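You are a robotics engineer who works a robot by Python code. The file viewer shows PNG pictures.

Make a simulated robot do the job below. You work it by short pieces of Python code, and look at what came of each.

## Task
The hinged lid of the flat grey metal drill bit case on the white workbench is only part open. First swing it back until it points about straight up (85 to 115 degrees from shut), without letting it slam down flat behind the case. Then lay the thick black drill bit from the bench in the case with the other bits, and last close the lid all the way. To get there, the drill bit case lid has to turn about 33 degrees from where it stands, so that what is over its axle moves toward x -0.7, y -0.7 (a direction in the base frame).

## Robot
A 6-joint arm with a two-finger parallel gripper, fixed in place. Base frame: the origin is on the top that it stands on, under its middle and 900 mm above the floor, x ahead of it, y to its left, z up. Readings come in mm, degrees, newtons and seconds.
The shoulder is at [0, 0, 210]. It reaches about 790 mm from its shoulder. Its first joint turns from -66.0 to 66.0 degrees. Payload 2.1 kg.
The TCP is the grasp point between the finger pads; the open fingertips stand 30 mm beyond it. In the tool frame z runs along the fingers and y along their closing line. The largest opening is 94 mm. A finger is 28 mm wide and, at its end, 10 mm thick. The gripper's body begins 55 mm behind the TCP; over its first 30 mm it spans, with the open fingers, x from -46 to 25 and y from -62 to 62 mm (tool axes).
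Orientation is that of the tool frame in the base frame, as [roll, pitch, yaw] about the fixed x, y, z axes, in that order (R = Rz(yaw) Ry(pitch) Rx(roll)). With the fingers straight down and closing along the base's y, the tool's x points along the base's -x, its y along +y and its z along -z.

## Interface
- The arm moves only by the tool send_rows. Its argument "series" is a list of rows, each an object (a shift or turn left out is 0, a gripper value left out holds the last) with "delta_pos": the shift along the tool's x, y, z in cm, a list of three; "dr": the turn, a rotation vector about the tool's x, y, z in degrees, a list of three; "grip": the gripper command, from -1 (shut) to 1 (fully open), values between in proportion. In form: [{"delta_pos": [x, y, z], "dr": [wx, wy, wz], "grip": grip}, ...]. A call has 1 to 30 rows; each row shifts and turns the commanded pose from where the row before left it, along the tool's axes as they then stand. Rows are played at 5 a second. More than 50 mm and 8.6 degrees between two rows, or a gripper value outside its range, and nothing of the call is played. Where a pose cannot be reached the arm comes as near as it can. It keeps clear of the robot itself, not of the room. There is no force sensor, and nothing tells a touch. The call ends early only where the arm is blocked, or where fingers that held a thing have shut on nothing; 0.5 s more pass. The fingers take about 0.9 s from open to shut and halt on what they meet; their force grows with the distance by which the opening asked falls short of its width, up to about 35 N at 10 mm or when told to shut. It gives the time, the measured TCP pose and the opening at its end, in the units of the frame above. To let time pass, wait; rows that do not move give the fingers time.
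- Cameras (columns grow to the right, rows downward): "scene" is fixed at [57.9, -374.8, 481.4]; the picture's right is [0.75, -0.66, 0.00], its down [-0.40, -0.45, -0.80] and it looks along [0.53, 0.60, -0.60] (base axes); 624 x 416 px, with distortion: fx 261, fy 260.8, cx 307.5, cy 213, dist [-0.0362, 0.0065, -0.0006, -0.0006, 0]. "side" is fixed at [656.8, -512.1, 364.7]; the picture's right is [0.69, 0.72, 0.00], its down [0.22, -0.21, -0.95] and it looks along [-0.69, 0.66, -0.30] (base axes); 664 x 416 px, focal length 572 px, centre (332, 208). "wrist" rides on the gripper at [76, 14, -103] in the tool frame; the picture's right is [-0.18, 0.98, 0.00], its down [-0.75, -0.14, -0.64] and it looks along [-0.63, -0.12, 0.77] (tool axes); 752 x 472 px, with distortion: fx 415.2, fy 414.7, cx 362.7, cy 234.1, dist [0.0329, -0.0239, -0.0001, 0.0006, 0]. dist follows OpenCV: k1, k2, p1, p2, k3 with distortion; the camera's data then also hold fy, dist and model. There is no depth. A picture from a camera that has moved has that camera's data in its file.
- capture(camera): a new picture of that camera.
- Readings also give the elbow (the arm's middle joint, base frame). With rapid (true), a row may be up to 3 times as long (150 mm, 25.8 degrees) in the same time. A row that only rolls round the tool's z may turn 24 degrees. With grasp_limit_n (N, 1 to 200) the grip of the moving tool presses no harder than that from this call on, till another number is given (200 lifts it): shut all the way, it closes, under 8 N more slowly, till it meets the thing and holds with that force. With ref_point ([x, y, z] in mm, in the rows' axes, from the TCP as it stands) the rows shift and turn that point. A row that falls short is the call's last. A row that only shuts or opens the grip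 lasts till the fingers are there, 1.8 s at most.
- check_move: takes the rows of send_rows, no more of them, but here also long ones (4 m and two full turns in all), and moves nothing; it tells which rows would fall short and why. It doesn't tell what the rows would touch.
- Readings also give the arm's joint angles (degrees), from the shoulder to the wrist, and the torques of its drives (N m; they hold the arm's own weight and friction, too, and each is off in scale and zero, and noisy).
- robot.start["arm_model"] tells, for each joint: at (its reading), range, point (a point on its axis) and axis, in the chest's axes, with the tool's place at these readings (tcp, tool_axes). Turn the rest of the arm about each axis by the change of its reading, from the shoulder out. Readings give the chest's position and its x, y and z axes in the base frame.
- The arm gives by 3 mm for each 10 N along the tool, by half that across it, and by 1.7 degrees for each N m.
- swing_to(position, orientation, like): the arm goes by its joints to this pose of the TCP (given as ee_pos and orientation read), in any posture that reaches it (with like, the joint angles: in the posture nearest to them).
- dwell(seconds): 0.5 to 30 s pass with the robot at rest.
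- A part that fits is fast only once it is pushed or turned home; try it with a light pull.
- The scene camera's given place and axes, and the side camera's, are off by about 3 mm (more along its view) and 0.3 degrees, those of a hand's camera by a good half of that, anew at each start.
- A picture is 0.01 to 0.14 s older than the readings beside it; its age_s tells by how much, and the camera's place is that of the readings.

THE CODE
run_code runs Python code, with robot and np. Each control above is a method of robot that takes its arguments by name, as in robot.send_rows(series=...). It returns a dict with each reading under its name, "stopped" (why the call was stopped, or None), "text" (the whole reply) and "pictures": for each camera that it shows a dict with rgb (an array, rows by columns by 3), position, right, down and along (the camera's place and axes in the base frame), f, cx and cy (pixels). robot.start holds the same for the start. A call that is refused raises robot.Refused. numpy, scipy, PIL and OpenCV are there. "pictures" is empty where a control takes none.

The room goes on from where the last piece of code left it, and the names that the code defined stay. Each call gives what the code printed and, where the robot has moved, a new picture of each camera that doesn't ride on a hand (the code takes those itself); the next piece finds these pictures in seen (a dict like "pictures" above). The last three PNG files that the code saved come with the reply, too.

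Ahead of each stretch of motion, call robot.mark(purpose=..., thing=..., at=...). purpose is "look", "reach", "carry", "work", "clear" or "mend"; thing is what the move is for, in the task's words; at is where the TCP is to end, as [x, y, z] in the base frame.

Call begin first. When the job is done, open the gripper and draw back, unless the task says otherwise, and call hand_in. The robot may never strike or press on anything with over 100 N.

Request:
begin()

```text
The code runs in /workdir/runs/start0.
time: 0.0
ee_pos: [222.3, 246.6, 240.8]
orientation: [179.9, 0.2, -179.8]
width: 93.9
joint angles: [-48.2, -4.0, 0.0, 95.5, 0.1, 89.9, 48.2]
joint torques: [0.04, -6.93, 0.19, -7.22, -0.04, 0.0, -0.07]
elbow: [-11.5, -13.9, 459.5]
chest position: [-0.4, -0.2, 209.3]
chest axes: [[1.0, 0.0002, 0.0], [-0.0002, 1.0, 0.0], [0.0, 0.0, 1.0]]
at 0 s; pictures: scene, side
```

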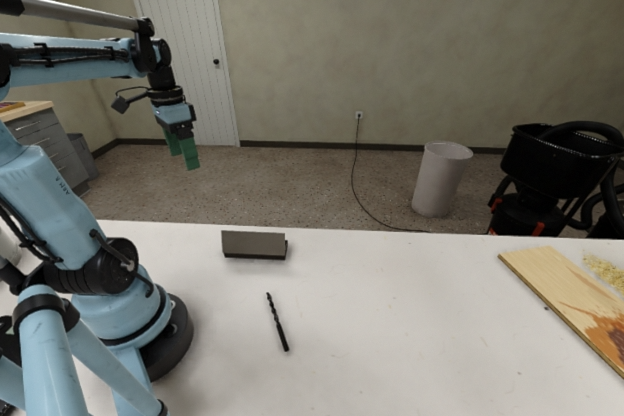

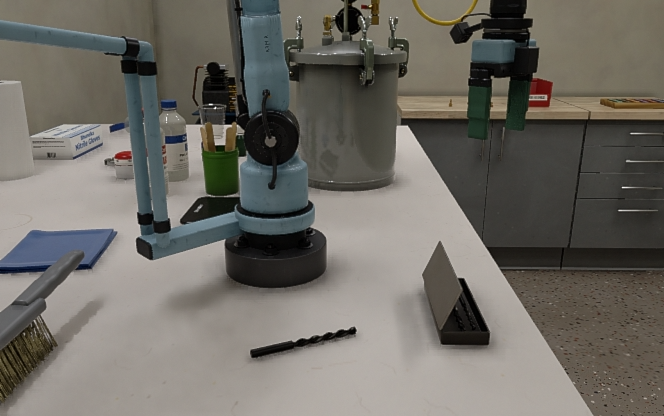

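```python
import cv2, json
from PIL import Image
s=robot.start
for k,v in s.items():
    if k!='pictures': print(k,v)
for c,p in s['pictures'].items():
    print(c,{k:v for k,v in p.items() if k!='rgb'})
def crop(p,box,sc,name):
    im=Image.fromarray(p['rgb']).crop(box); im=im.resize((im.width*sc,im.height*sc),Image.BICUBIC); im.save(name)
crop(s['pictures']['scene'],(200,210,320,370),7,'a.png')
crop(s['pictures']['side'],(400,225,520,360),8,'b.png')
w=robot.capture(camera='wrist')
print(w.keys())
p=w['pictures']['wrist']; print({k:v for k,v in p.items() if k!='rgb'})
Image.fromarray(p['rgb']).save('w.png')
```

```text
stopped None
text time: 0.0
ee_pos: [222.3, 246.6, 240.8]
orientation: [179.9, 0.2, -179.8]
width: 93.9
joint angles: [-48.2, -4.0, 0.0, 95.5, 0.1, 89.9, 48.2]
joint torques: [0.04, -6.93, 0.19, -7.22, -0.04, 0.0, -0.07]
elbow: [-11.5, -13.9, 459.5]
chest position: [-0.4, -0.2, 209.3]
chest axes: [[1.0, 0.0002, 0.0], [-0.0002, 1.0, 0.0], [0.0, 0.0, 1.0]]
time 0.0
ee_pos [222.3, 246.6, 240.8]
orientation [179.9, 0.2, -179.8]
width 93.9
joint angles [-48.2, -4.0, 0.0, 95.5, 0.1, 89.9, 48.2]
joint torques [0.04, -6.93, 0.19, -7.22, -0.04, 0.0, -0.07]
elbow [-11.5, -13.9, 459.5]
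chest position [-0.4, -0.2, 209.3]
chest axes [[1.0, 0.0002, 0.0], [-0.0002, 1.0, 0.0], [0.0, 0.0, 1.0]]
arm_model {'at': [-48.21, -4.01, 0.0, 95.5, 0.05, 89.85, 48.16], 'range': [[-64.0, 64.0], [-52.0, 84.0], [0.0, 0.0], [28.0, 167.0], [-164.0, 164.0], [-115.0, 115.0], [-172.0, 172.0]], 'point': [[0.0, 0.0, -110.0], [0.0, 0.0, 0.0], [-3.5, -3.9, 74.8], [-11.7, -13.0, 249.4], [154.2, 172.5, 225.5], [220.8, 247.1, 225.5], [220.9, 247.2, 164.5]], 'axis': [[0.0, 0.0, -1.0], [0.0, 0.0, 0.0], [0.0, 0.0, 0.0], [0.0, 0.0, 0.0], [0.6664, 0.7456, 0.0], [-0.7456, 0.6664, 0.0009], [0.001, 0.0026, -1.0]], 'slides': [False, False, False, False, False, False, False], 'tcp': [221.0, 247.6, 29.5], 'tool_axes': [[-1.0, -0.0009, -0.0011], [-0.0009, 1.0, 0.0026], [0.001, 0.0026, -1.0]]}
scene {'position': array([  57.9, -374.8,  481.4]), 'right': array([ 0.7486, -0.6631,  0.    ]), 'down': array([-0.3951, -0.446 , -0.8031]), 'along': array([ 0.5325,  0.6012, -0.5958]), 'f': 261.0, 'cx': 307.5, 'cy': 213.0, 'fy': 260.8, 'dist': array([-0.0362,  0.0065, -0.0006, -0.0006,  0.    ]), 'model': 'radial', 'age_s': 0.108}
wrist {'position': array([144.5, 260.4, 341.5]), 'right': array([0.1828, 0.9831, 0.0035]), 'down': array([ 0.7524, -0.1422,  0.6432]), 'along': array([ 0.633 , -0.1149, -0.7656]), 'f': 415.2, 'cx': 362.7, 'cy': 234.1, 'fy': 414.7, 'dist': array([ 0.0329, -0.0239, -0.0001,  0.0006,  0.    ]), 'model': 'radial', 'age_s': 0.114}
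side {'position': array([ 656.8, -512.1,  364.7]), 'right': array([0.6924, 0.7215, 0.    ]), 'down': array([ 0.218 , -0.2092, -0.9532]), 'along': array([-0.6878,  0.66  , -0.3022]), 'f': 571.5, 'cx': 332.0, 'cy': 208.0, 'age_s': 0.107}
dict_keys(['stopped', 'text', 'taken', 'pictures'])
{'position': array([144.5, 260.4, 341.5]), 'right': array([0.1828, 0.9831, 0.0035]), 'down': array([ 0.7524, -0.1422,  0.6432]), 'along': array([ 0.633 , -0.1149, -0.7656]), 'f': 415.2, 'cx': 362.7, 'cy': 234.1, 'fy': 414.7, 'dist': array([ 0.0329, -0.0239, -0.0001,  0.0006,  0.    ]), 'model': 'radial', 'age_s': 0.114}
at 0 s; pictures: a.png, b.png, w.png
```

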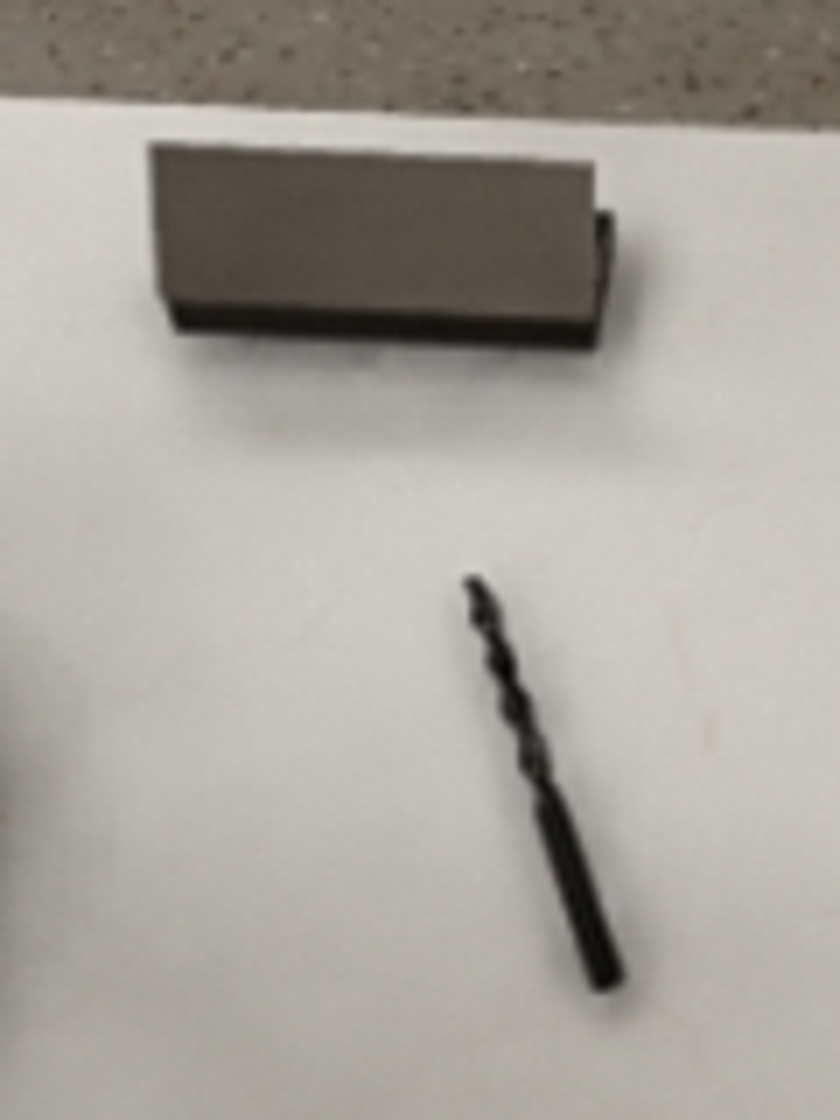

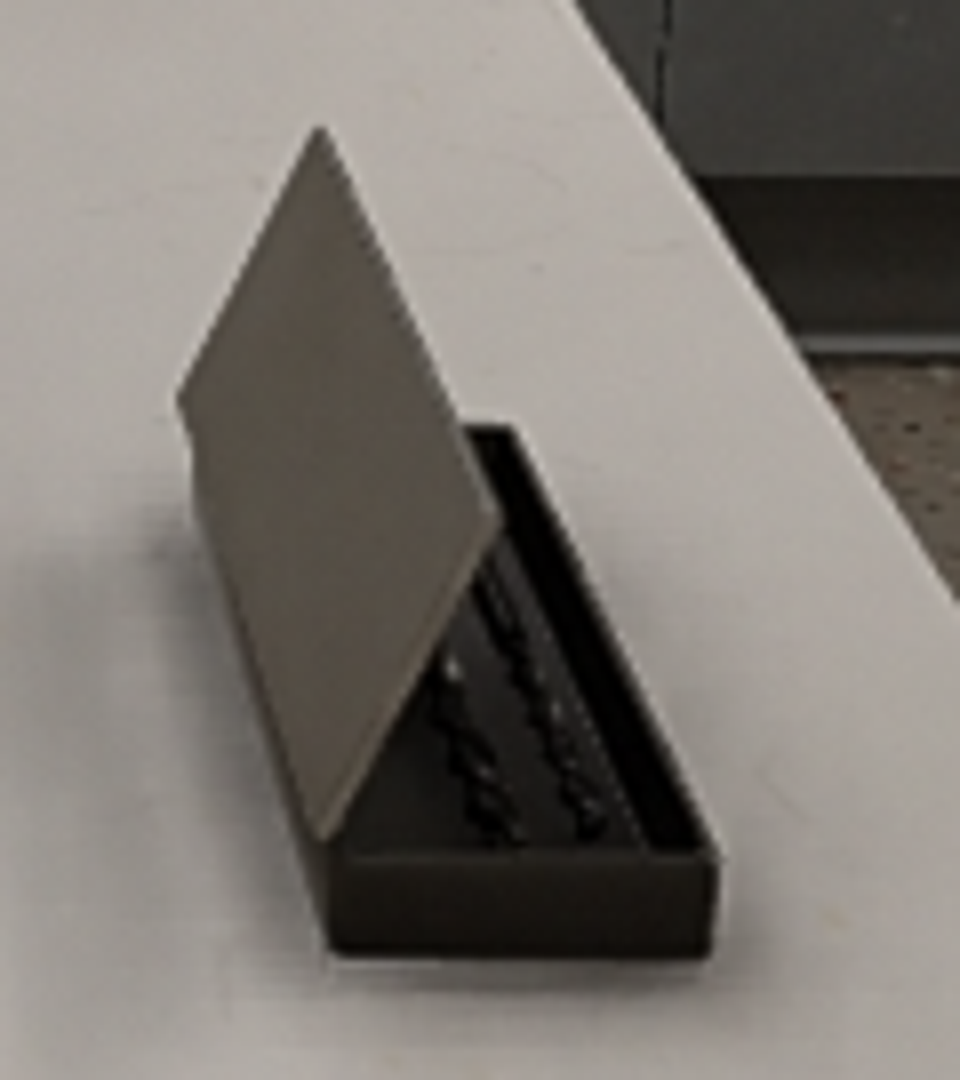

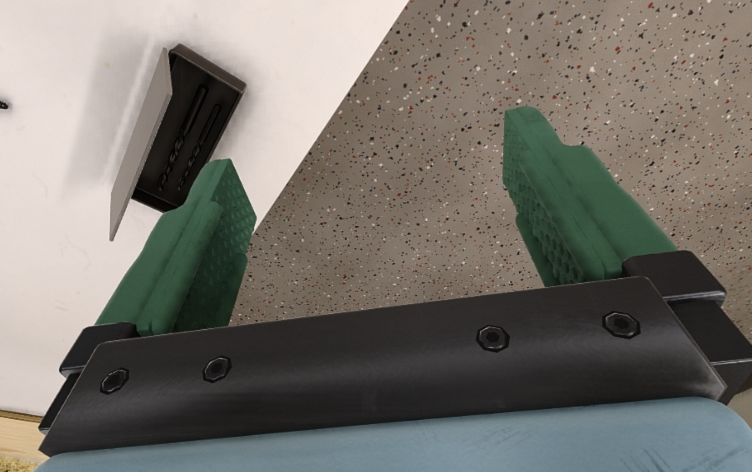

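```python
P0=dict(s['pictures']); P0['wrist']=p
def K(p): return np.array([[p['f'],0,p['cx']],[0,p.get('fy',p['f']),p['cy']],[0,0,1.]])
def D(p): return np.array(p.get('dist',np.zeros(5)),float)
def Rc(p): return np.array([p['right'],p['down'],p['along']])
def ray(p,uv):
    n=cv2.undistortPoints(np.array([[uv]],float),K(p),D(p))[0,0]
    d=Rc(p).T@np.array([n[0],n[1],1]); return np.array(p['position']),d/np.linalg.norm(d)
def onz(p,uv,z):
    o,d=ray(p,uv); return o+d*(z-o[2])/d[2]
def proj(p,X):
    X=np.atleast_2d(np.array(X,float)); Y=(X-p['position'])@Rc(p).T
    return cv2.projectPoints(Y,np.zeros(3),np.zeros(3),K(p),D(p))[0][:,0]
def tri(*obs):
    A=np.zeros((3,3));b=np.zeros(3)
    for p,uv in obs:
        o,d=ray(p,uv);M=np.eye(3)-np.outer(d,d);A+=M;b+=M@o
    X=np.linalg.solve(A,b); return X,[np.round(proj(p,X)[0]-uv,1) for p,uv in obs]
def crop(p,box,sc,name,gam=1.0):
    a=(255*(p['rgb']/255.)**gam).astype(np.uint8)
    im=Image.fromarray(a).crop(box); im=im.resize((im.width*sc,im.height*sc),Image.BICUBIC); im.save(name)
np.set_printoptions(precision=1,suppress=True)
A=lambda x,y:(200+(x+.5)/7-.5,210+(y+.5)/7-.5)
B=lambda x,y:(400+(x+.5)/8-.5,225+(y+.5)/8-.5)
sc,sd=P0['scene'],P0['side']
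print('lid far top',tri((sc,A(149,143)),(sd,B(320,125))))
print('lid near top',tri((sc,A(595,163)),(sd,B(498,515))))
print('lid far hinge',tri((sc,A(161,298)),(sd,B(177,402))))
print('lid near hinge',tri((sc,A(594,318)),(sd,B(318,838))))
print('bottom near hinge',tri((sc,A(595,351)),(sd,B(331,955))))
print('top near front',tri((sc,A(614,211)),(sd,B(718,853))))
print('bottom near front',onz(sd,B(711,957),0))
print('bottom far hinge',onz(sc,A(176,333),0))
crop(p,(90,30,270,250),5,'w.png',0.6)
crop(sd,(240,315,370,370),8,'b.png')
print(onz(sc,A(471,576),4),onz(sc,A(608,986),4))
```

```text
lid far top (array([218. , 118.7,  78.1]), [array([-0. , -0.1]), array([-0.1,  0.2])])
lid near top (array([327.4,  11.3,  76.3]), [array([-0. , -0.1]), array([-0.2,  0.2])])
lid far hinge (array([202.9, 102. ,  25.7]), [array([-0. ,  0.1]), array([ 0.1, -0.1])])
lid near hinge (array([311.4,  -4.6,  24.2]), [array([0. , 0.1]), array([ 0.2, -0.2])])
bottom near hinge (array([313. ,  -1.4,   4. ]), [array([0. , 0.2]), array([ 0.2, -0.3])])
top near front (array([352.5,  37.3,  21.5]), [array([-0. , -0.1]), array([-0.2,  0.2])])
bottom near front [349.3  44.3   0. ]
bottom far hinge [207.  109.3   0. ]
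[225.9 -51.1   4. ] [ 179.7 -180.     4. ]
at 0 s; pictures: w.png, b.png
```

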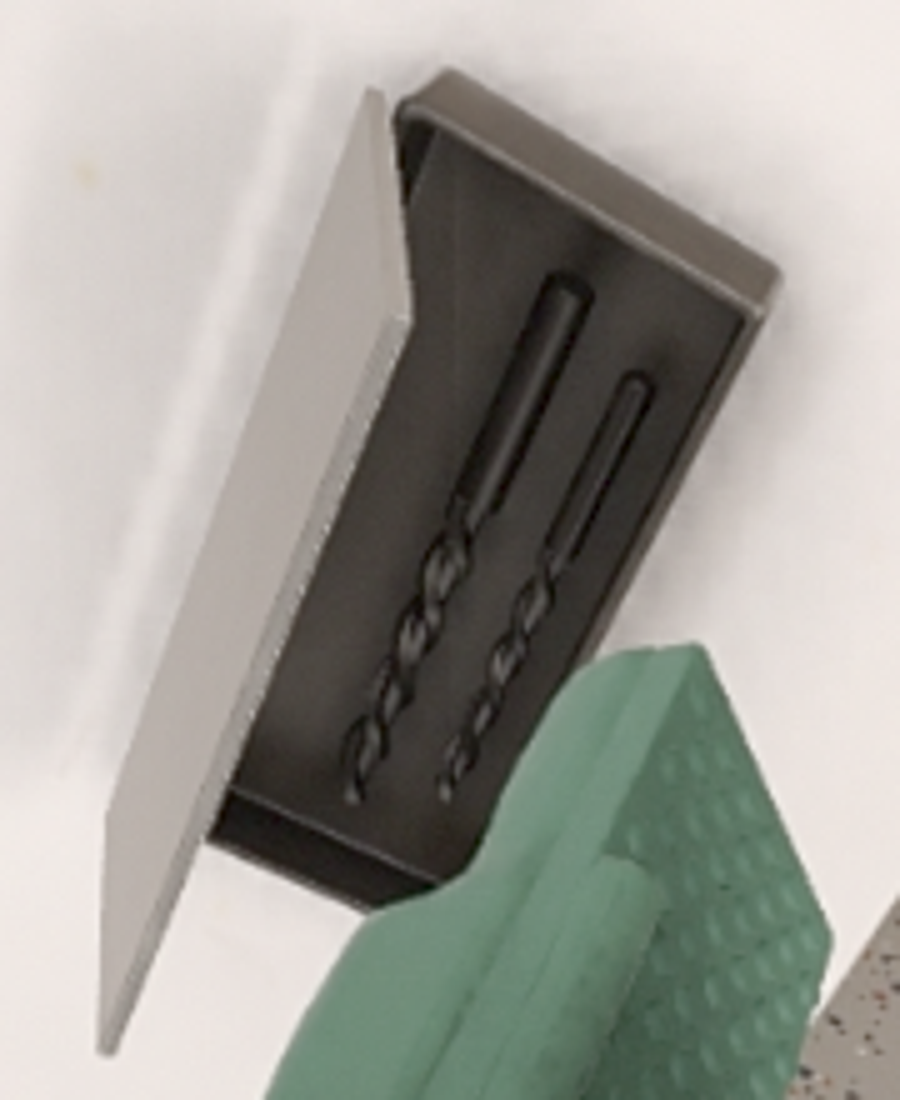

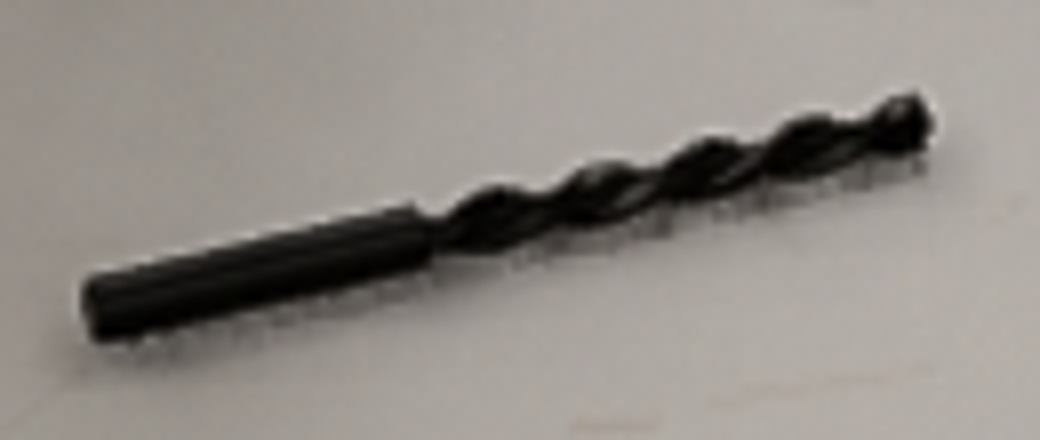

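```python
from scipy.optimize import least_squares
from scipy.spatial.transform import Rotation as Ro
wr=P0['wrist']
W=lambda x,y:(90+(x+.5)/5-.5,30+(y+.5)/5-.5)
C=lambda x,y:(240+(x+.5)/8-.5,315+(y+.5)/8-.5)
def adj(p,d):
    q=dict(p); R=Ro.from_rotvec(np.radians(d[3:])).as_matrix()
    q['position']=np.array(p['position'])+d[:3]
    for k in('right','down','along'): q[k]=R@np.array(p[k])
    return q
# case frame: u along the hinge (toward +x,-y), v from hinge to front (+x,+y)
def pts(x):
    cx,cy,th,L,Wd,H,hv,hz,ang,Ll,b0x,b0y,b1x,b1y=x[:14]
    t=np.radians(th);u=np.array([np.cos(t),np.sin(t),0]);v=np.array([-np.sin(t),np.cos(t),0]);z=np.array([0,0,1.])
    f=lambda a,b,c:np.array([cx,cy,0])+a*u+b*v+c*z
    a=np.radians(ang);d={}
    for n,sg in(('f',-1),('n',1)):
        d['lh'+n]=f(sg*L/2,hv,hz); d['lt'+n]=f(sg*L/2,hv+Ll*np.cos(a),hz+Ll*np.sin(a))
        d['bh'+n]=f(sg*L/2,0,0); d['th'+n]=f(sg*L/2,0,H); d['bf'+n]=f(sg*L/2,Wd,0); d['tf'+n]=f(sg*L/2,Wd,H)
    d['b0']=np.array([b0x,b0y,5]);d['b1']=np.array([b1x,b1y,5])
    return d
obs=[(0,'ltf',A(149,143)),(1,'ltf',B(318,125)),(0,'ltn',A(595,163)),(1,'ltn',B(494,515)),(0,'lhf',A(161,298)),(1,'lhf',B(177,402)),(0,'lhn',A(594,318)),(1,'lhn',B(316,838)),
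(0,'bhn',A(595,351)),(1,'bhn',B(330,957)),(0,'tfn',A(615,210)),(1,'tfn',B(720,853)),(1,'bfn',B(713,959)),(0,'bhf',A(175,333)),(1,'tff',B(516,424)),
(2,'lhf',W(369,87)),(2,'ltf',W(393,315)),(2,'ltn',W(97,1053)),(2,'lhn',W(106,820)),(2,'bhf',W(447,64)),(2,'bff',W(785,268)),(2,'tff',W(764,316)),
(0,'b0',A(608,987)),(1,'b0',C(92,308)),(0,'b1',A(471,576)),(1,'b1',C(932,118))]
cams=[sc,sd,wr]
def res(x):
    d=pts(x);cs=[adj(cams[i],x[14+6*i:20+6*i]) for i in range(3)]
    r=[(proj(cs[c],d[n])[0]-uv)/0.4 for c,n,uv in obs]
    pr=np.r_[[3,3,3,.3,.3,.3]*2,[2,2,2,.25,.25,.25]]
    return np.r_[np.concatenate(r),x[14:]/pr]
x0=np.r_[259,51,-44.5,152,57,20,-2,23,67,57,180,-180,226,-51,np.zeros(18)]
F=least_squares(res,x0); X=F.x
np.set_printoptions(precision=2)
print(X[:14]);print(X[14:].reshape(3,6));
for o,r in zip(obs,F.fun[:2*len(obs)].reshape(-1,2)*.4):print(o[:2],r)
print(np.sqrt(np.diag(np.linalg.inv(F.jac.T@F.jac)))[:14])
cs=[adj(cams[i],X[14+6*i:20+6*i]) for i in range(3)]
t=np.radians(X[2]);U=np.array([np.cos(t),np.sin(t),0]);V=np.array([-np.sin(t),np.cos(t),0]);Z=np.array([0,0,1.]);O=np.array([X[0],X[1],0])
tc=lambda P:np.array([(P-O)@U,(P-O)@V,P[2]])
for uv in [(570,285),(352,800),(637,380),(446,798)]: print(tc(onz(cs[2],W(*uv),6)))
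```

```text
[ 263.09   52.75  -45.05  153.53   55.98   18.     -4.03   20.99   67.4
   57.17  181.33 -181.7   227.37  -55.04]
[[ 1.49  0.19 -1.1  -0.13 -0.07 -0.07]
 [ 1.64 -1.32 -0.37 -0.13 -0.18 -0.19]
 [-1.39  0.5  -1.21  0.07  0.11 -0.  ]]
(0, 'ltf') [0.15 0.06]
(1, 'ltf') [0.12 0.49]
(0, 'ltn') [-0.16 -0.08]
(1, 'ltn') [-0.53 -0.43]
(0, 'lhf') [-0.23  0.05]
(1, 'lhf') [ 0.32 -0.  ]
(0, 'lhn') [-0.09  0.17]
(1, 'lhn') [ 0.02 -0.48]
(0, 'bhn') [0.41 0.22]
(1, 'bhn') [0.63 0.25]
(0, 'tfn') [-0.03 -0.2 ]
(1, 'tfn') [0.17 0.38]
(1, 'bfn') [-0.23  0.48]
(0, 'bhf') [-0.1  -0.16]
(1, 'tff') [-0.4  -0.51]
(2, 'lhf') [0.09 0.24]
(2, 'ltf') [ 0.04 -0.41]
(2, 'ltn') [0.3  0.56]
(2, 'lhn') [-0.09 -0.69]
(2, 'bhf') [-0.29 -0.19]
(2, 'bff') [0.28 0.82]
(2, 'tff') [-0.3  -0.36]
(0, 'b0') [-0.14 -0.3 ]
(1, 'b0') [-0.18  0.13]
(0, 'b1') [0.26 0.3 ]
(1, 'b1') [ 0.12 -0.31]
[1.74 1.81 0.17 0.62 0.33 0.47 0.29 0.41 0.3  0.4  1.9  1.72 1.83 1.79]
[-57.84  28.5    6.  ]
[61.03 30.32  6.  ]
[-48.9   43.28   6.  ]
[50.5  44.83  6.  ]
at 0 s; pictures: none, as the robot has not moved
```

```python
crop(sd,(440,0,560,150),7,'a.png',0.6)
crop(sc,(140,80,220,180),10,'b.png',0.6)
crop(wr,(480,90,700,310),4,'w.png',0.7)
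print(tc(pts(X)['b0']),tc(pts(X)['b1']))
```

```text
[ 108.15 -223.5     5.  ] [  51.05 -101.43    5.  ]
at 0 s; pictures: a.png, b.png, w.png
```

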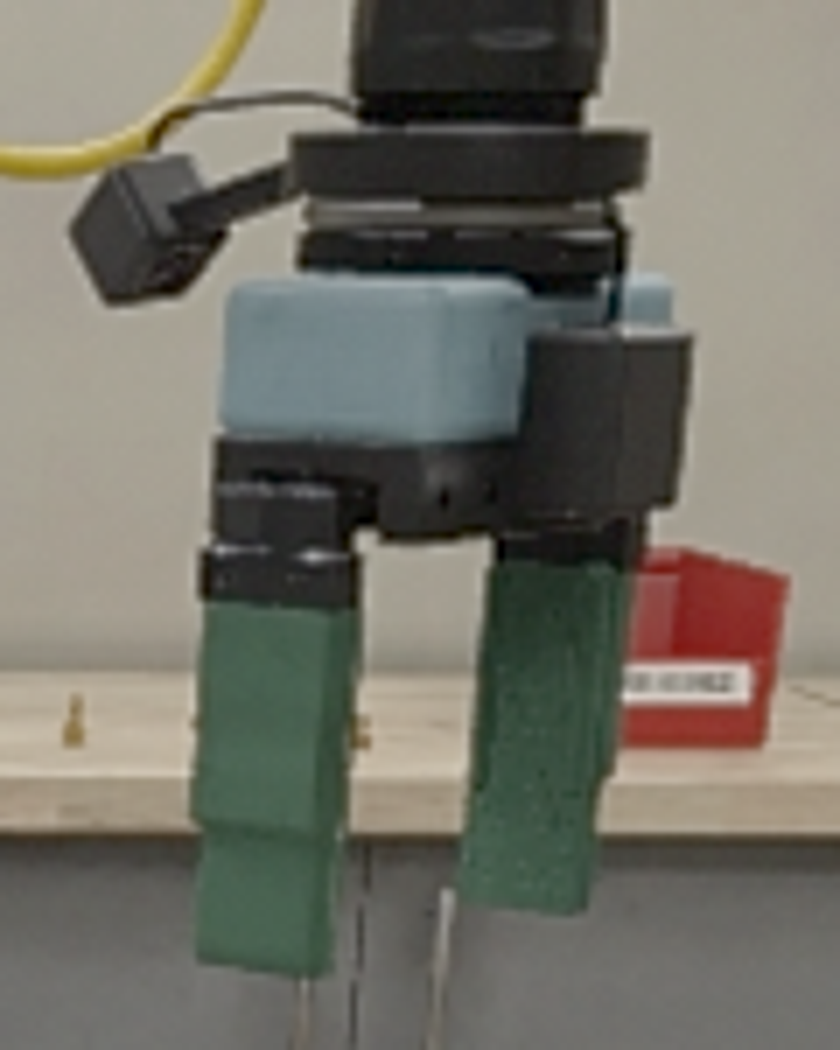

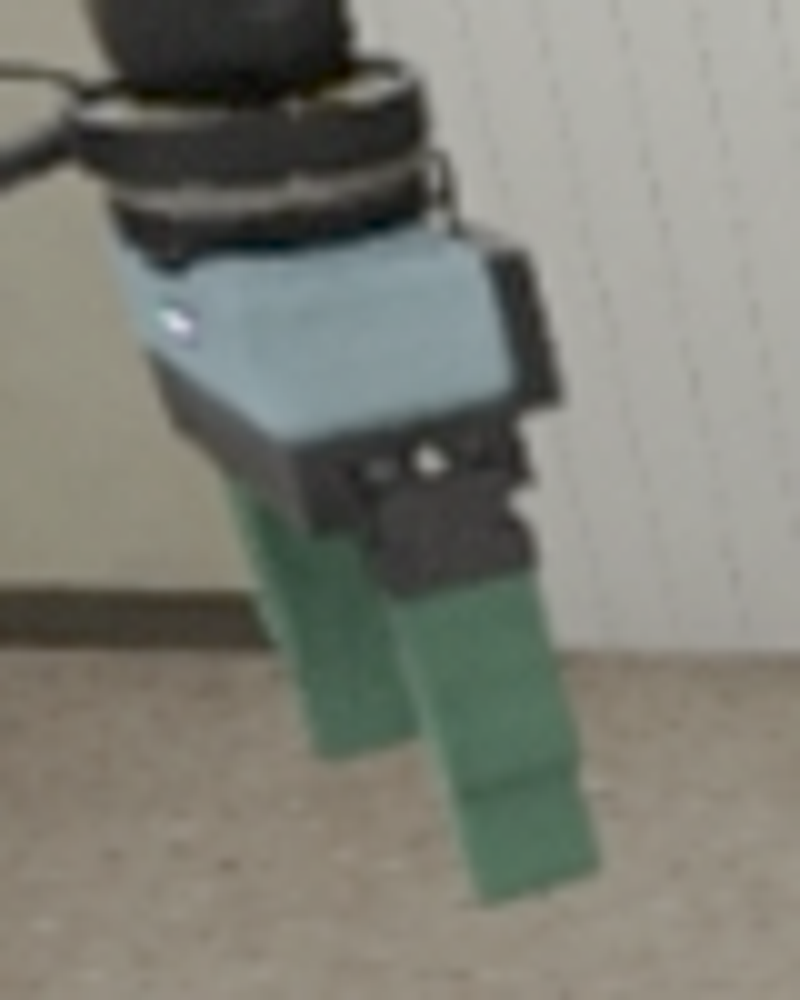

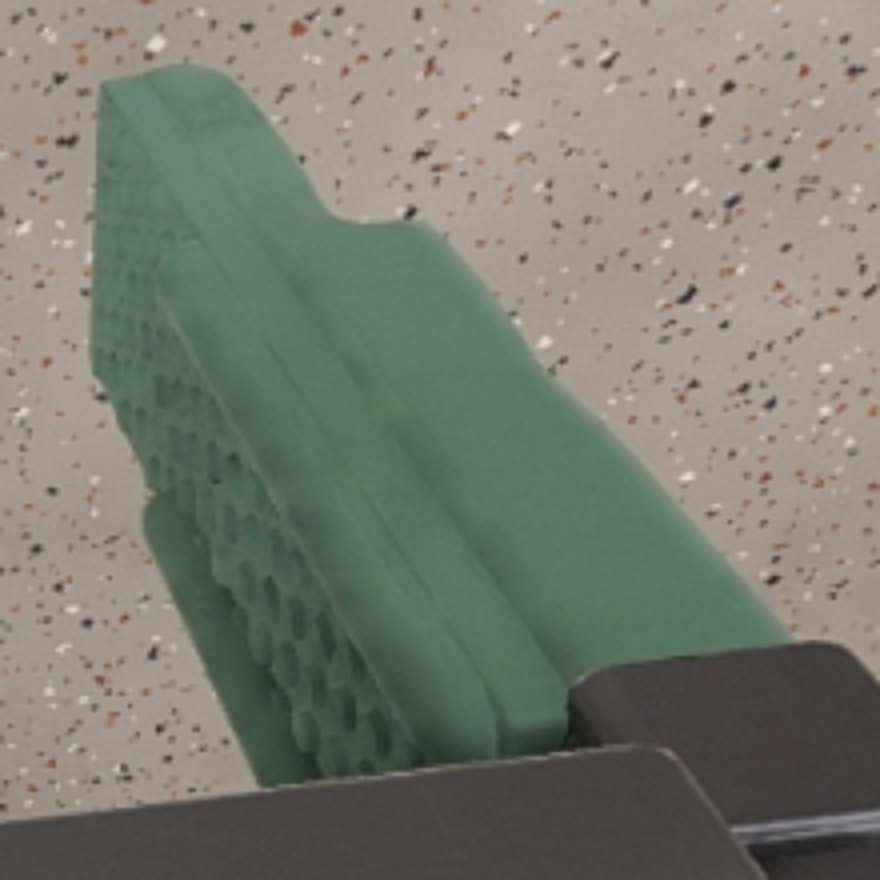

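```python
def pose(r): return np.array(r['ee_pos'],float),Ro.from_euler('xyz',r['orientation'],degrees=True).as_matrix()
p0,R0=pose(s)
for sy in(-1,1):
  for sx in(1,-1):
    for yy in(47,56):
        Q=p0+R0@np.array([sx*14,sy*yy,30])
        print(sx,sy,yy,'side',(proj(cs[1],Q)[0]-[440,0]+.5)*7,'scene',(proj(cs[0],Q)[0]-[140,80]+.5)*10,'wr',(proj(cs[2],Q)[0]-[480,90]+.5)*4,(proj(cs[2],Q)[0]-[90,30]+.5)*5)
for uv in[(101,82),(150,72),(200,66),(235,82),(330,213),(425,222),(790,638),(158,290)]:
    o,d=ray(wr,(480+uv[0]/4-.5,90+uv[1]/4-.5)); o=R0.T@(o-p0);d=R0.T@d; print(uv,o+d*(14-o[0])/d[0])
def Rh(h,lean=0):
    # tool x heading h, fingers down; lean about tool x
    a=np.radians(h);x=np.array([np.cos(a),np.sin(a),0]);z=-Z;y=np.cross(z,x)
    return np.c_[x,y,z]@Ro.from_euler('x',lean,degrees=True).as_matrix()
cf=lambda a,b,c:O+a*U+b*V+c*Z
G=lambda w:float(np.clip(2*w/94-1,-1,1))
def rows(p,R,path):
    out=[]
    for q,Q,g in path:
        r={'delta_pos':(R.T@(q-p)/10).tolist(),'dr':Ro.from_matrix(R.T@Q).as_rotvec(degrees=True).tolist()}
        if g is not None:r['grip']=g
        out.append(r);p,R=q,Q
    return out
HC=180+X[2]
print(robot.check_move(series=rows(p0,R0,[(cf(0,17,130),Rh(HC),None),(cf(0,17,92),Rh(HC),None),(cf(0,-25,92),Rh(HC),None),(np.array([202,-125,31]),Rh(70),None),(cf(0,20,40),Rh(HC),None),(cf(0,20,40),Rh(HC,15),None),(cf(0,20,40),Rh(HC,-15),None)]))['text'])
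```

```text
1 -1 47 side [216.11 956.37] scene [481.68 894.71] wr [-1018.15   295.99] [677.31 669.99]
1 -1 56 side [191.72 962.12] scene [497.14 908.54] wr [-1113.82   312.31] [557.73 690.39]
-1 -1 47 side [335.78 974.44] scene [600.54 856.95] wr [-906.17  539.11] [817.29 973.89]
-1 -1 56 side [311.69 980.46] scene [616.75 870.1 ] wr [-992.17  552.33] [709.79 990.41]
1 1 47 side [451.34 900.97] scene [336.22 764.55] wr [ 64.56 106.79] [2030.7   433.49]
1 1 56 side [472.14 896.07] scene [323.67 753.31] wr [178.5   86.45] [2173.12  408.07]
-1 1 47 side [567.59 916.52] scene [447.7  732.88] wr [ 59.4  389.61] [2024.24  787.01]
-1 1 56 side [588.06 911.41] scene [434.48 722.14] wr [160.05 373.91] [2150.06  767.39]
(101, 82) [14.   49.16 28.54]
(150, 72) [14.   53.05 28.76]
(200, 66) [14.   56.78 28.24]
(235, 82) [14.   58.3  24.45]
(330, 213) [14.   57.83  2.9 ]
(425, 222) [14.   62.77 -0.19]
(790, 638) [ 14.    62.92 -41.69]
(158, 290) [14.   44.78 -3.16]
every row is in reach
at 0 s; pictures: scene, side
```

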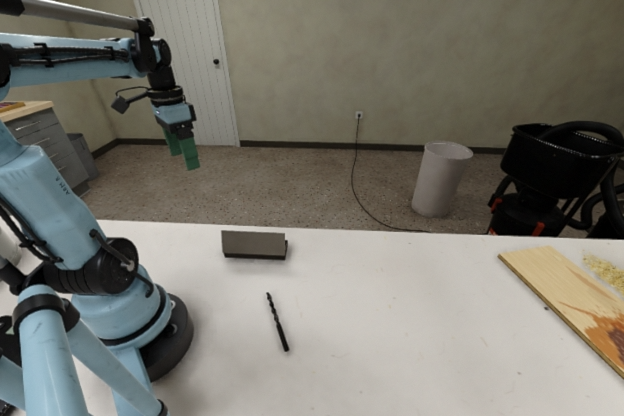

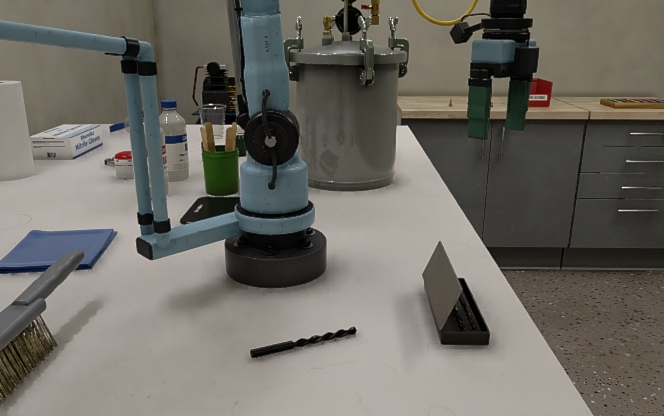

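```python
from scipy.spatial.transform import Slerp
from math import comb
def bez(ps,t):
    n=len(ps)-1; return sum(comb(n,i)*t**i*(1-t)**(n-i)*np.array(q,float) for i,q in enumerate(ps))
ease=lambda t:0.5-0.5*np.cos(np.pi*np.clip(t,0,1))
def curve(ps,Ra,Rb,n,w=None,rot=(0,1),gw=(0,1)):
    sl=Slerp([0,1],Ro.from_matrix([Ra,Rb]));out=[]
    ts=np.linspace(0,1,400);Q=np.array([bez(ps,t) for t in ts]);L=np.r_[0,np.cumsum(np.linalg.norm(np.diff(Q,axis=0),axis=1))]
    for i in range(1,n+1):
        f=i/n;t=np.interp(ease(f)*L[-1],L,ts)
        g=None if w is None else G(w[0]+(w[1]-w[0])*np.clip((f-gw[0])/(gw[1]-gw[0]),0,1))
        out.append((bez(ps,t),sl(ease((f-rot[0])/(rot[1]-rot[0]))).as_matrix(),g))
    return out
cmd=[p0,R0]
def go(path,**kw):
    global last
    rs=rows(cmd[0],cmd[1],path)
    last=robot.send_rows(series=rs,**kw)
    cmd[0],cmd[1]=path[-1][0],path[-1][1]
    p,R=pose(last)
    print('stopped',last['stopped'],'t',last['time'],'pos',p,'case',tc(p),'ori',last['orientation'],'w',last['width'],'err',p-cmd[0],Ro.from_matrix(R@cmd[1].T).as_rotvec(degrees=True),'tq',last['joint torques'])
    return last
def wcap(name='w.png',gam=.7,scl=2):
    p=robot.capture(camera='wrist')['pictures']['wrist'];crop(p,(0,0,752,472),scl,name,gam);return p
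T=cf(0,17,122)
robot.mark(purpose='reach',thing='drill bit case lid',at=cf(0,17,92).tolist())
go(curve([p0,T+[0,0,90],T],R0,Rh(HC),12,w=(94,32),gw=(0,.8)))
w1=wcap(); crop(last['pictures']['side'],(380,180,520,360),6,'b.png',.7)
```

```text
stopped None t 2.8 pos [273.5  65.2 119.4] case [ -1.46  16.16 119.4 ] ori [180.0, -0.3, 134.6] w 32.0 err [-1.62  0.44 -2.6 ] [ 0.21  0.21 -0.35] tq [-0.39, -5.45, 0.36, -6.14, -0.01, 0.11, -0.03]
Traceback (most recent call last):
  File "code6", line 29, in <module>
    w1=wcap(); crop(last['pictures']['side'],(380,180,520,360),6,'b.png',.7)
                    ~~~~~~~~~~~~~~~~^^^^^^^^
KeyError: 'side'
at 3 s; pictures: scene, side, w.png
```

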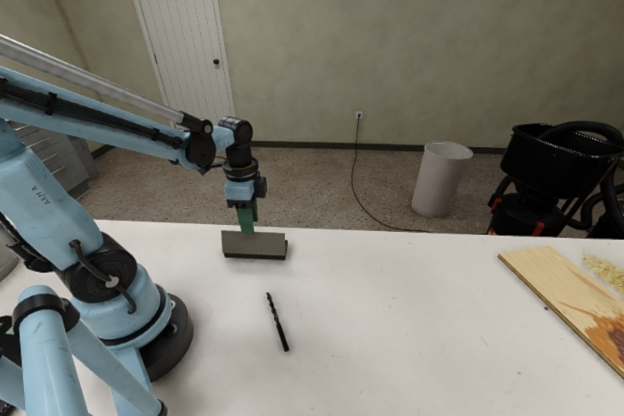

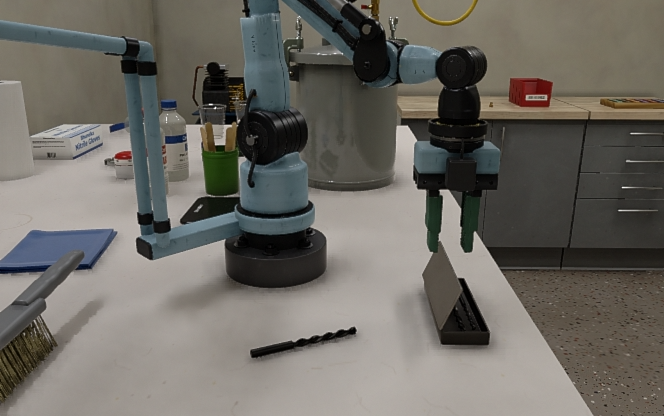

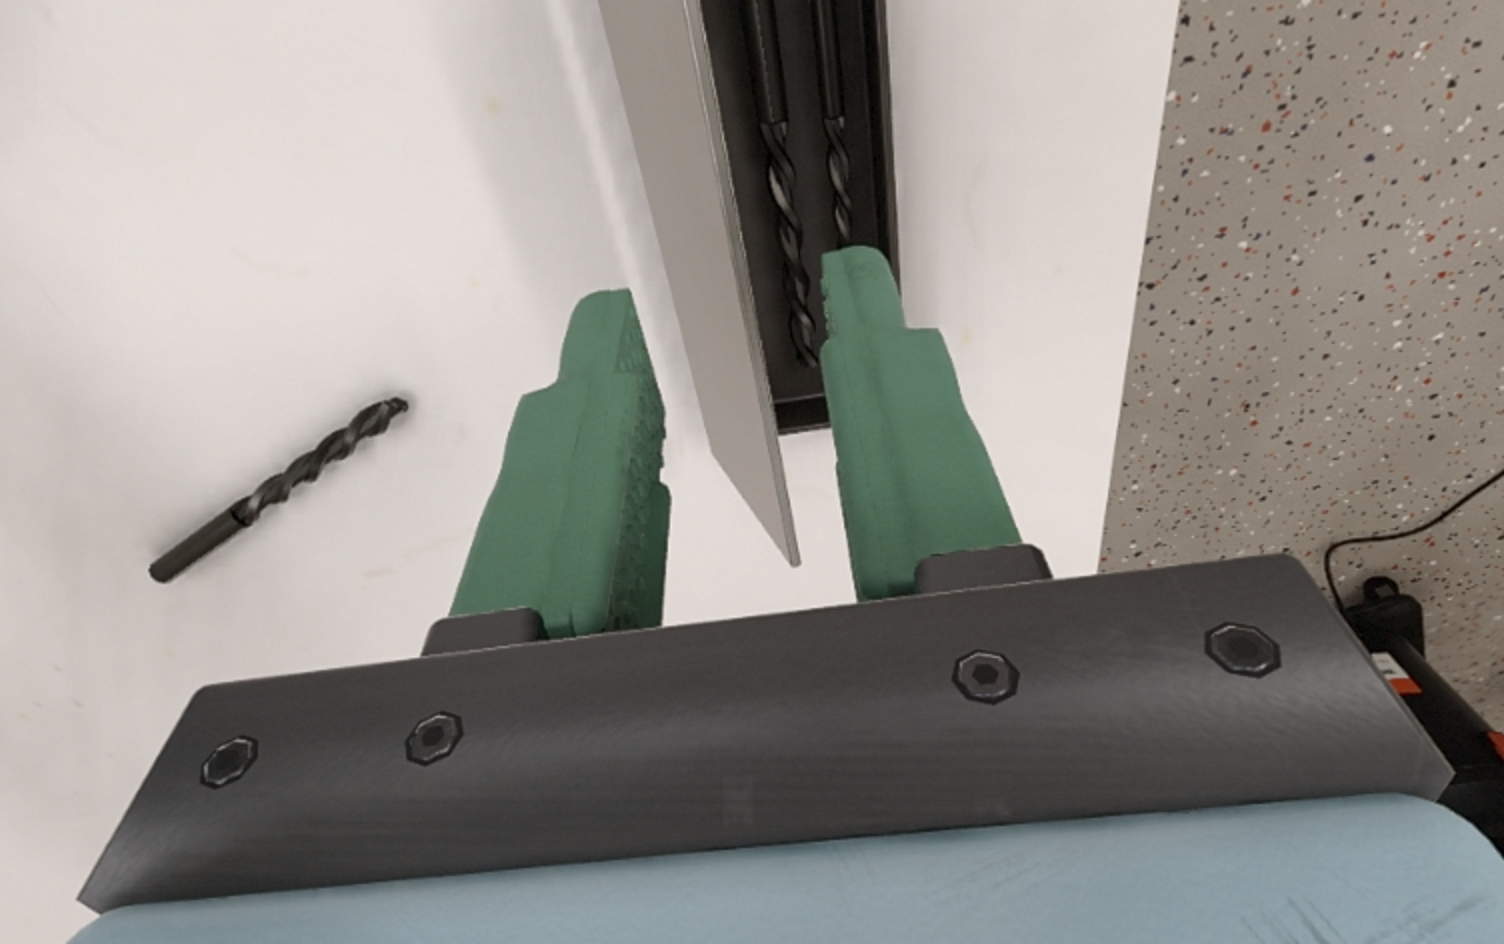

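```python
def tcp_from_cam(p):
    Rt=np.array([[-0.18,0.98,0],[-0.75,-0.14,-0.64],[-0.63,-0.12,0.77]])
    return p['position']
p1,R1=pose(last)
print(R0.T@(wr['position']-p0),R1.T@(w1['position']-p1));print(R1.T@(w1['position']-cmd[0]))
np.set_printoptions(precision=4);print(Rc(wr)@R0,Rc(w1)@R1,Rc(w1)@cmd[1]);np.set_printoptions(precision=2)
W2=lambda x,y:((x+.5)/2-.5,(y+.5)/2-.5)
d=pts(X)
for n in('ltn','lhn','tfn','b0','b1'):print(n,(proj(w1,d[n])[0]+.5)*2)
for uv,z in[((158,572),5),((409,405),5),((243,515),5),((773,122),6),((811,365),6),((835,118),5),((887,0),18),((899,270),18),((780,434),18),((830,428),18),((712,452),21),((598,0),21),((793,568),73.8),((680,0),73.8)]:
    print(uv,onz(w1,W2(*uv),z),tc(onz(w1,W2(*uv),z)))
crop(w1,(290,0,470,300),4,'w.png',.5)
crop(seen['side'],(400,180,520,360),7,'b.png',.7)
for yy in(-26,-16,16,26): print((proj(cs[1],p1+R1@np.array([-14,yy,30]))[0]-[400,180]+.5)*7)
```

```text
[  77.4    14.25 -100.95] [  77.3    14.31 -103.8 ]
[  78.73   13.47 -101.19]
[[-0.1862  0.9825 -0.0011]
 [-0.7541 -0.1437 -0.6408]
 [-0.6299 -0.1184  0.7676]] [[-0.1832  0.9831 -0.0016]
 [-0.7533 -0.1414 -0.6424]
 [-0.6317 -0.1165  0.7664]] [[-0.1892  0.9819 -0.0006]
 [-0.7557 -0.146  -0.6384]
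 [-0.627  -0.1203  0.7697]]
ltn [790.27 559.59]
lhn [709.75 446.04]
tfn [903.68 410.4 ]
b0 [156.43 570.93]
b1 [394.13 398.16]
(158, 572) [ 182.15 -182.17    5.  ] [ 109.07 -223.25    5.  ]
(409, 405) [232.42 -55.06   5.  ] [ 54.63 -97.87   5.  ]
(243, 515) [ 201.03 -134.1     5.  ] [  88.39 -175.93    5.  ]
(773, 122) [277.18  81.16   6.  ] [-10.15  30.04   6.  ]
(811, 365) [329.41  29.55   6.  ] [63.28 30.55  6.  ]
(835, 118) [289.8   90.43   5.  ] [-7.8  45.53  5.  ]
(887, 0) [280.11 118.25  18.  ] [-34.33  58.32  18.  ]
(899, 270) [325.04  71.9   18.  ] [30.21 57.37 18.  ]
(780, 434) [331.46   9.71  18.  ] [78.76 17.97 18.  ]
(830, 428) [342.87  20.21  18.  ] [79.39 33.47 18.  ]
(712, 452) [316.6   -6.08  21.  ] [79.43 -3.7  21.  ]
(598, 0) [227.96  83.76  21.  ] [-46.77  -2.95  21.  ]
(793, 568) [332.7    8.93  73.8 ] [80.19 18.3  73.8 ]
(680, 0) [239.21 103.08  73.8 ] [-52.49  18.66  73.8 ]
[208.57 524.77]
[264.51 525.32]
[443.77 527.08]
[499.87 527.63]
at 3 s; pictures: w.png, b.png
```

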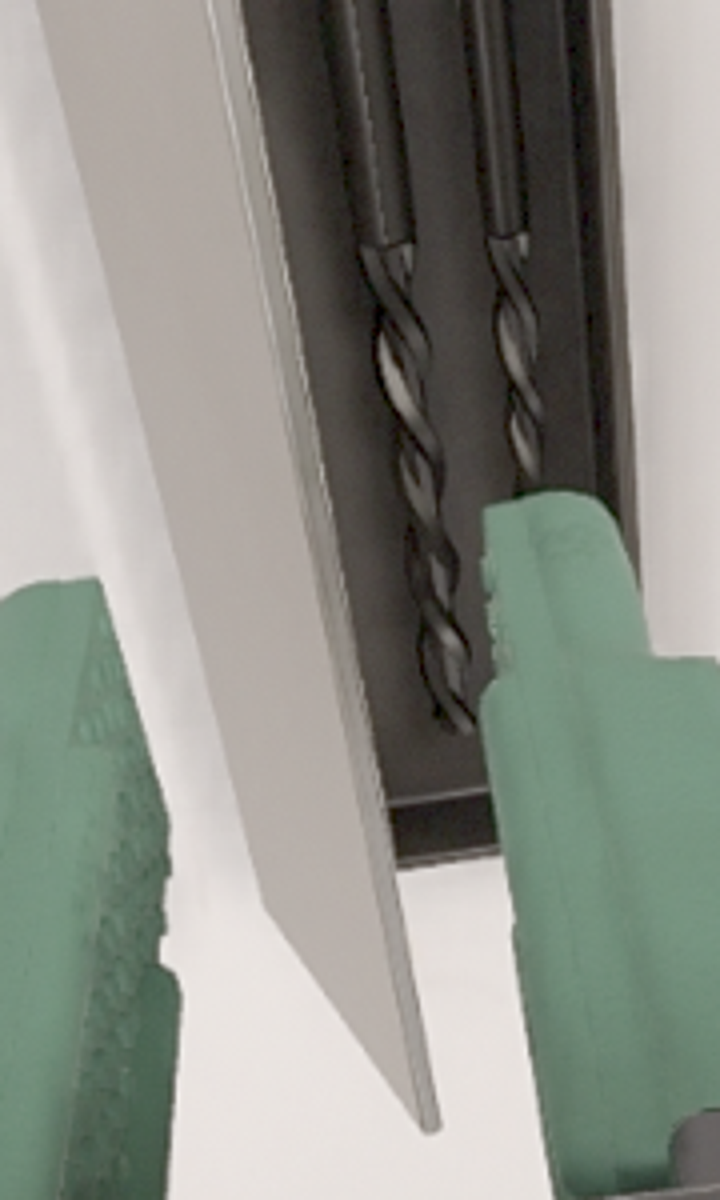

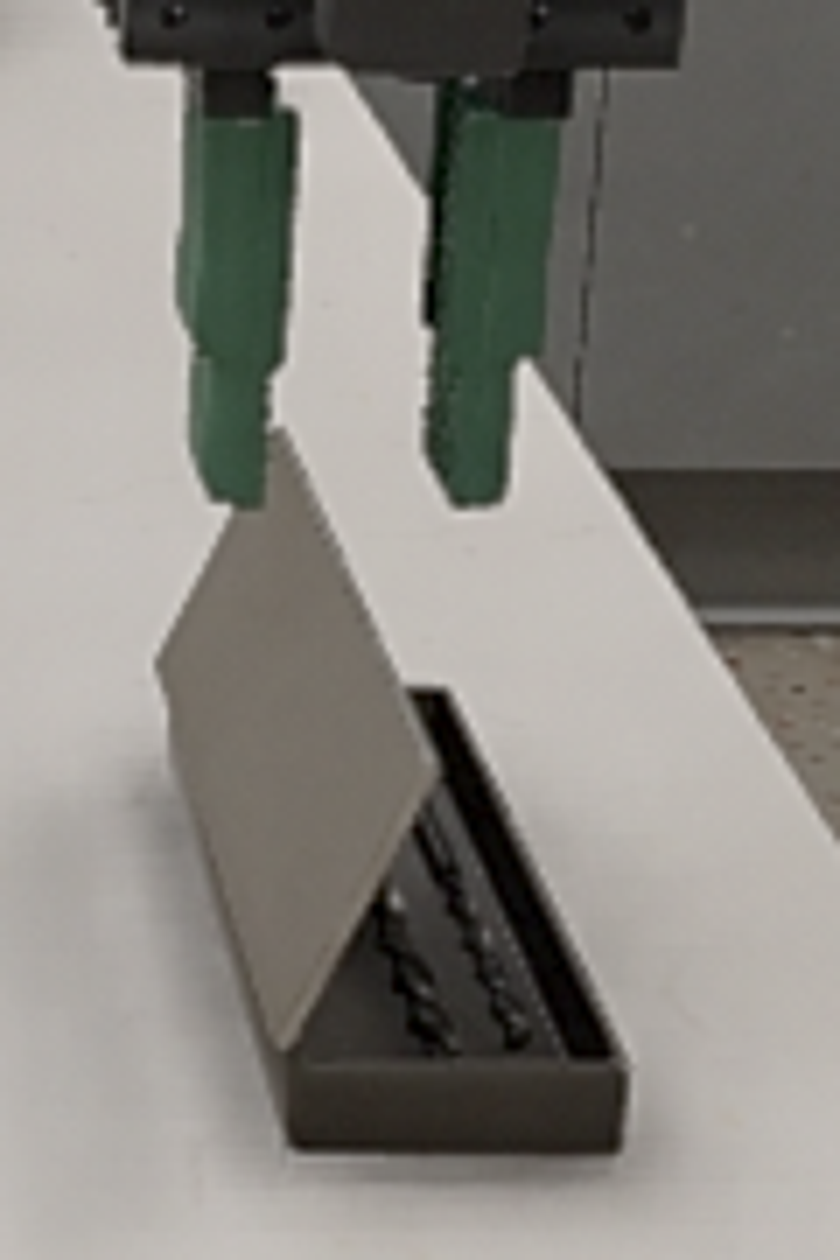

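```python
RC=Rh(HC)
robot.mark(purpose='reach',thing='drill bit case lid',at=cf(0,9,90.5).tolist())
go(curve([cmd[0],cf(0,16,92),cf(0,9,90.5)],RC,RC,5))
def arc(th):
    a=np.radians(th)
    return cf(0,-2+59*np.cos(a)-16,18+59*np.sin(a)+18) if th<=90 else cf(0,-2+48*np.cos(a)-16,18+48*np.sin(a)+29)
ths=[67,70,74,78,82,86,90,94,97.5,100,101.5]
robot.mark(purpose='work',thing='drill bit case lid',at=arc(ths[-1]).tolist())
go([(arc(t),RC,None) for t in ths])
w2=wcap(); r2=last; c2=list(cmd)
sd2=robot.capture(camera='side')['pictures']['side'];crop(sd2,(380,200,520,360),7,'b.png',.7)
```

```text
stopped None t 4.0 pos [267.1  59.3  88.5] case [-1.8   7.46 88.5 ] ori [179.8, -0.3, 134.6] w 32.0 err [-2.36  0.19 -2.  ] [ 0.35  0.07 -0.35] tq [0.24, -5.63, 0.21, -5.67, -0.05, 0.03, -0.09]
stopped None t 6.5 pos [240.8  33.8  92.2] case [ -2.34 -29.16  92.2 ] ori [179.9, -0.3, 134.6] w 32.0 err [-2.78  0.53 -1.84] [ 0.28  0.14 -0.35] tq [0.5, -5.11, 0.21, -6.1, -0.05, 0.05, -0.1]
at 7 s; pictures: scene, side, w.png, b.png
```

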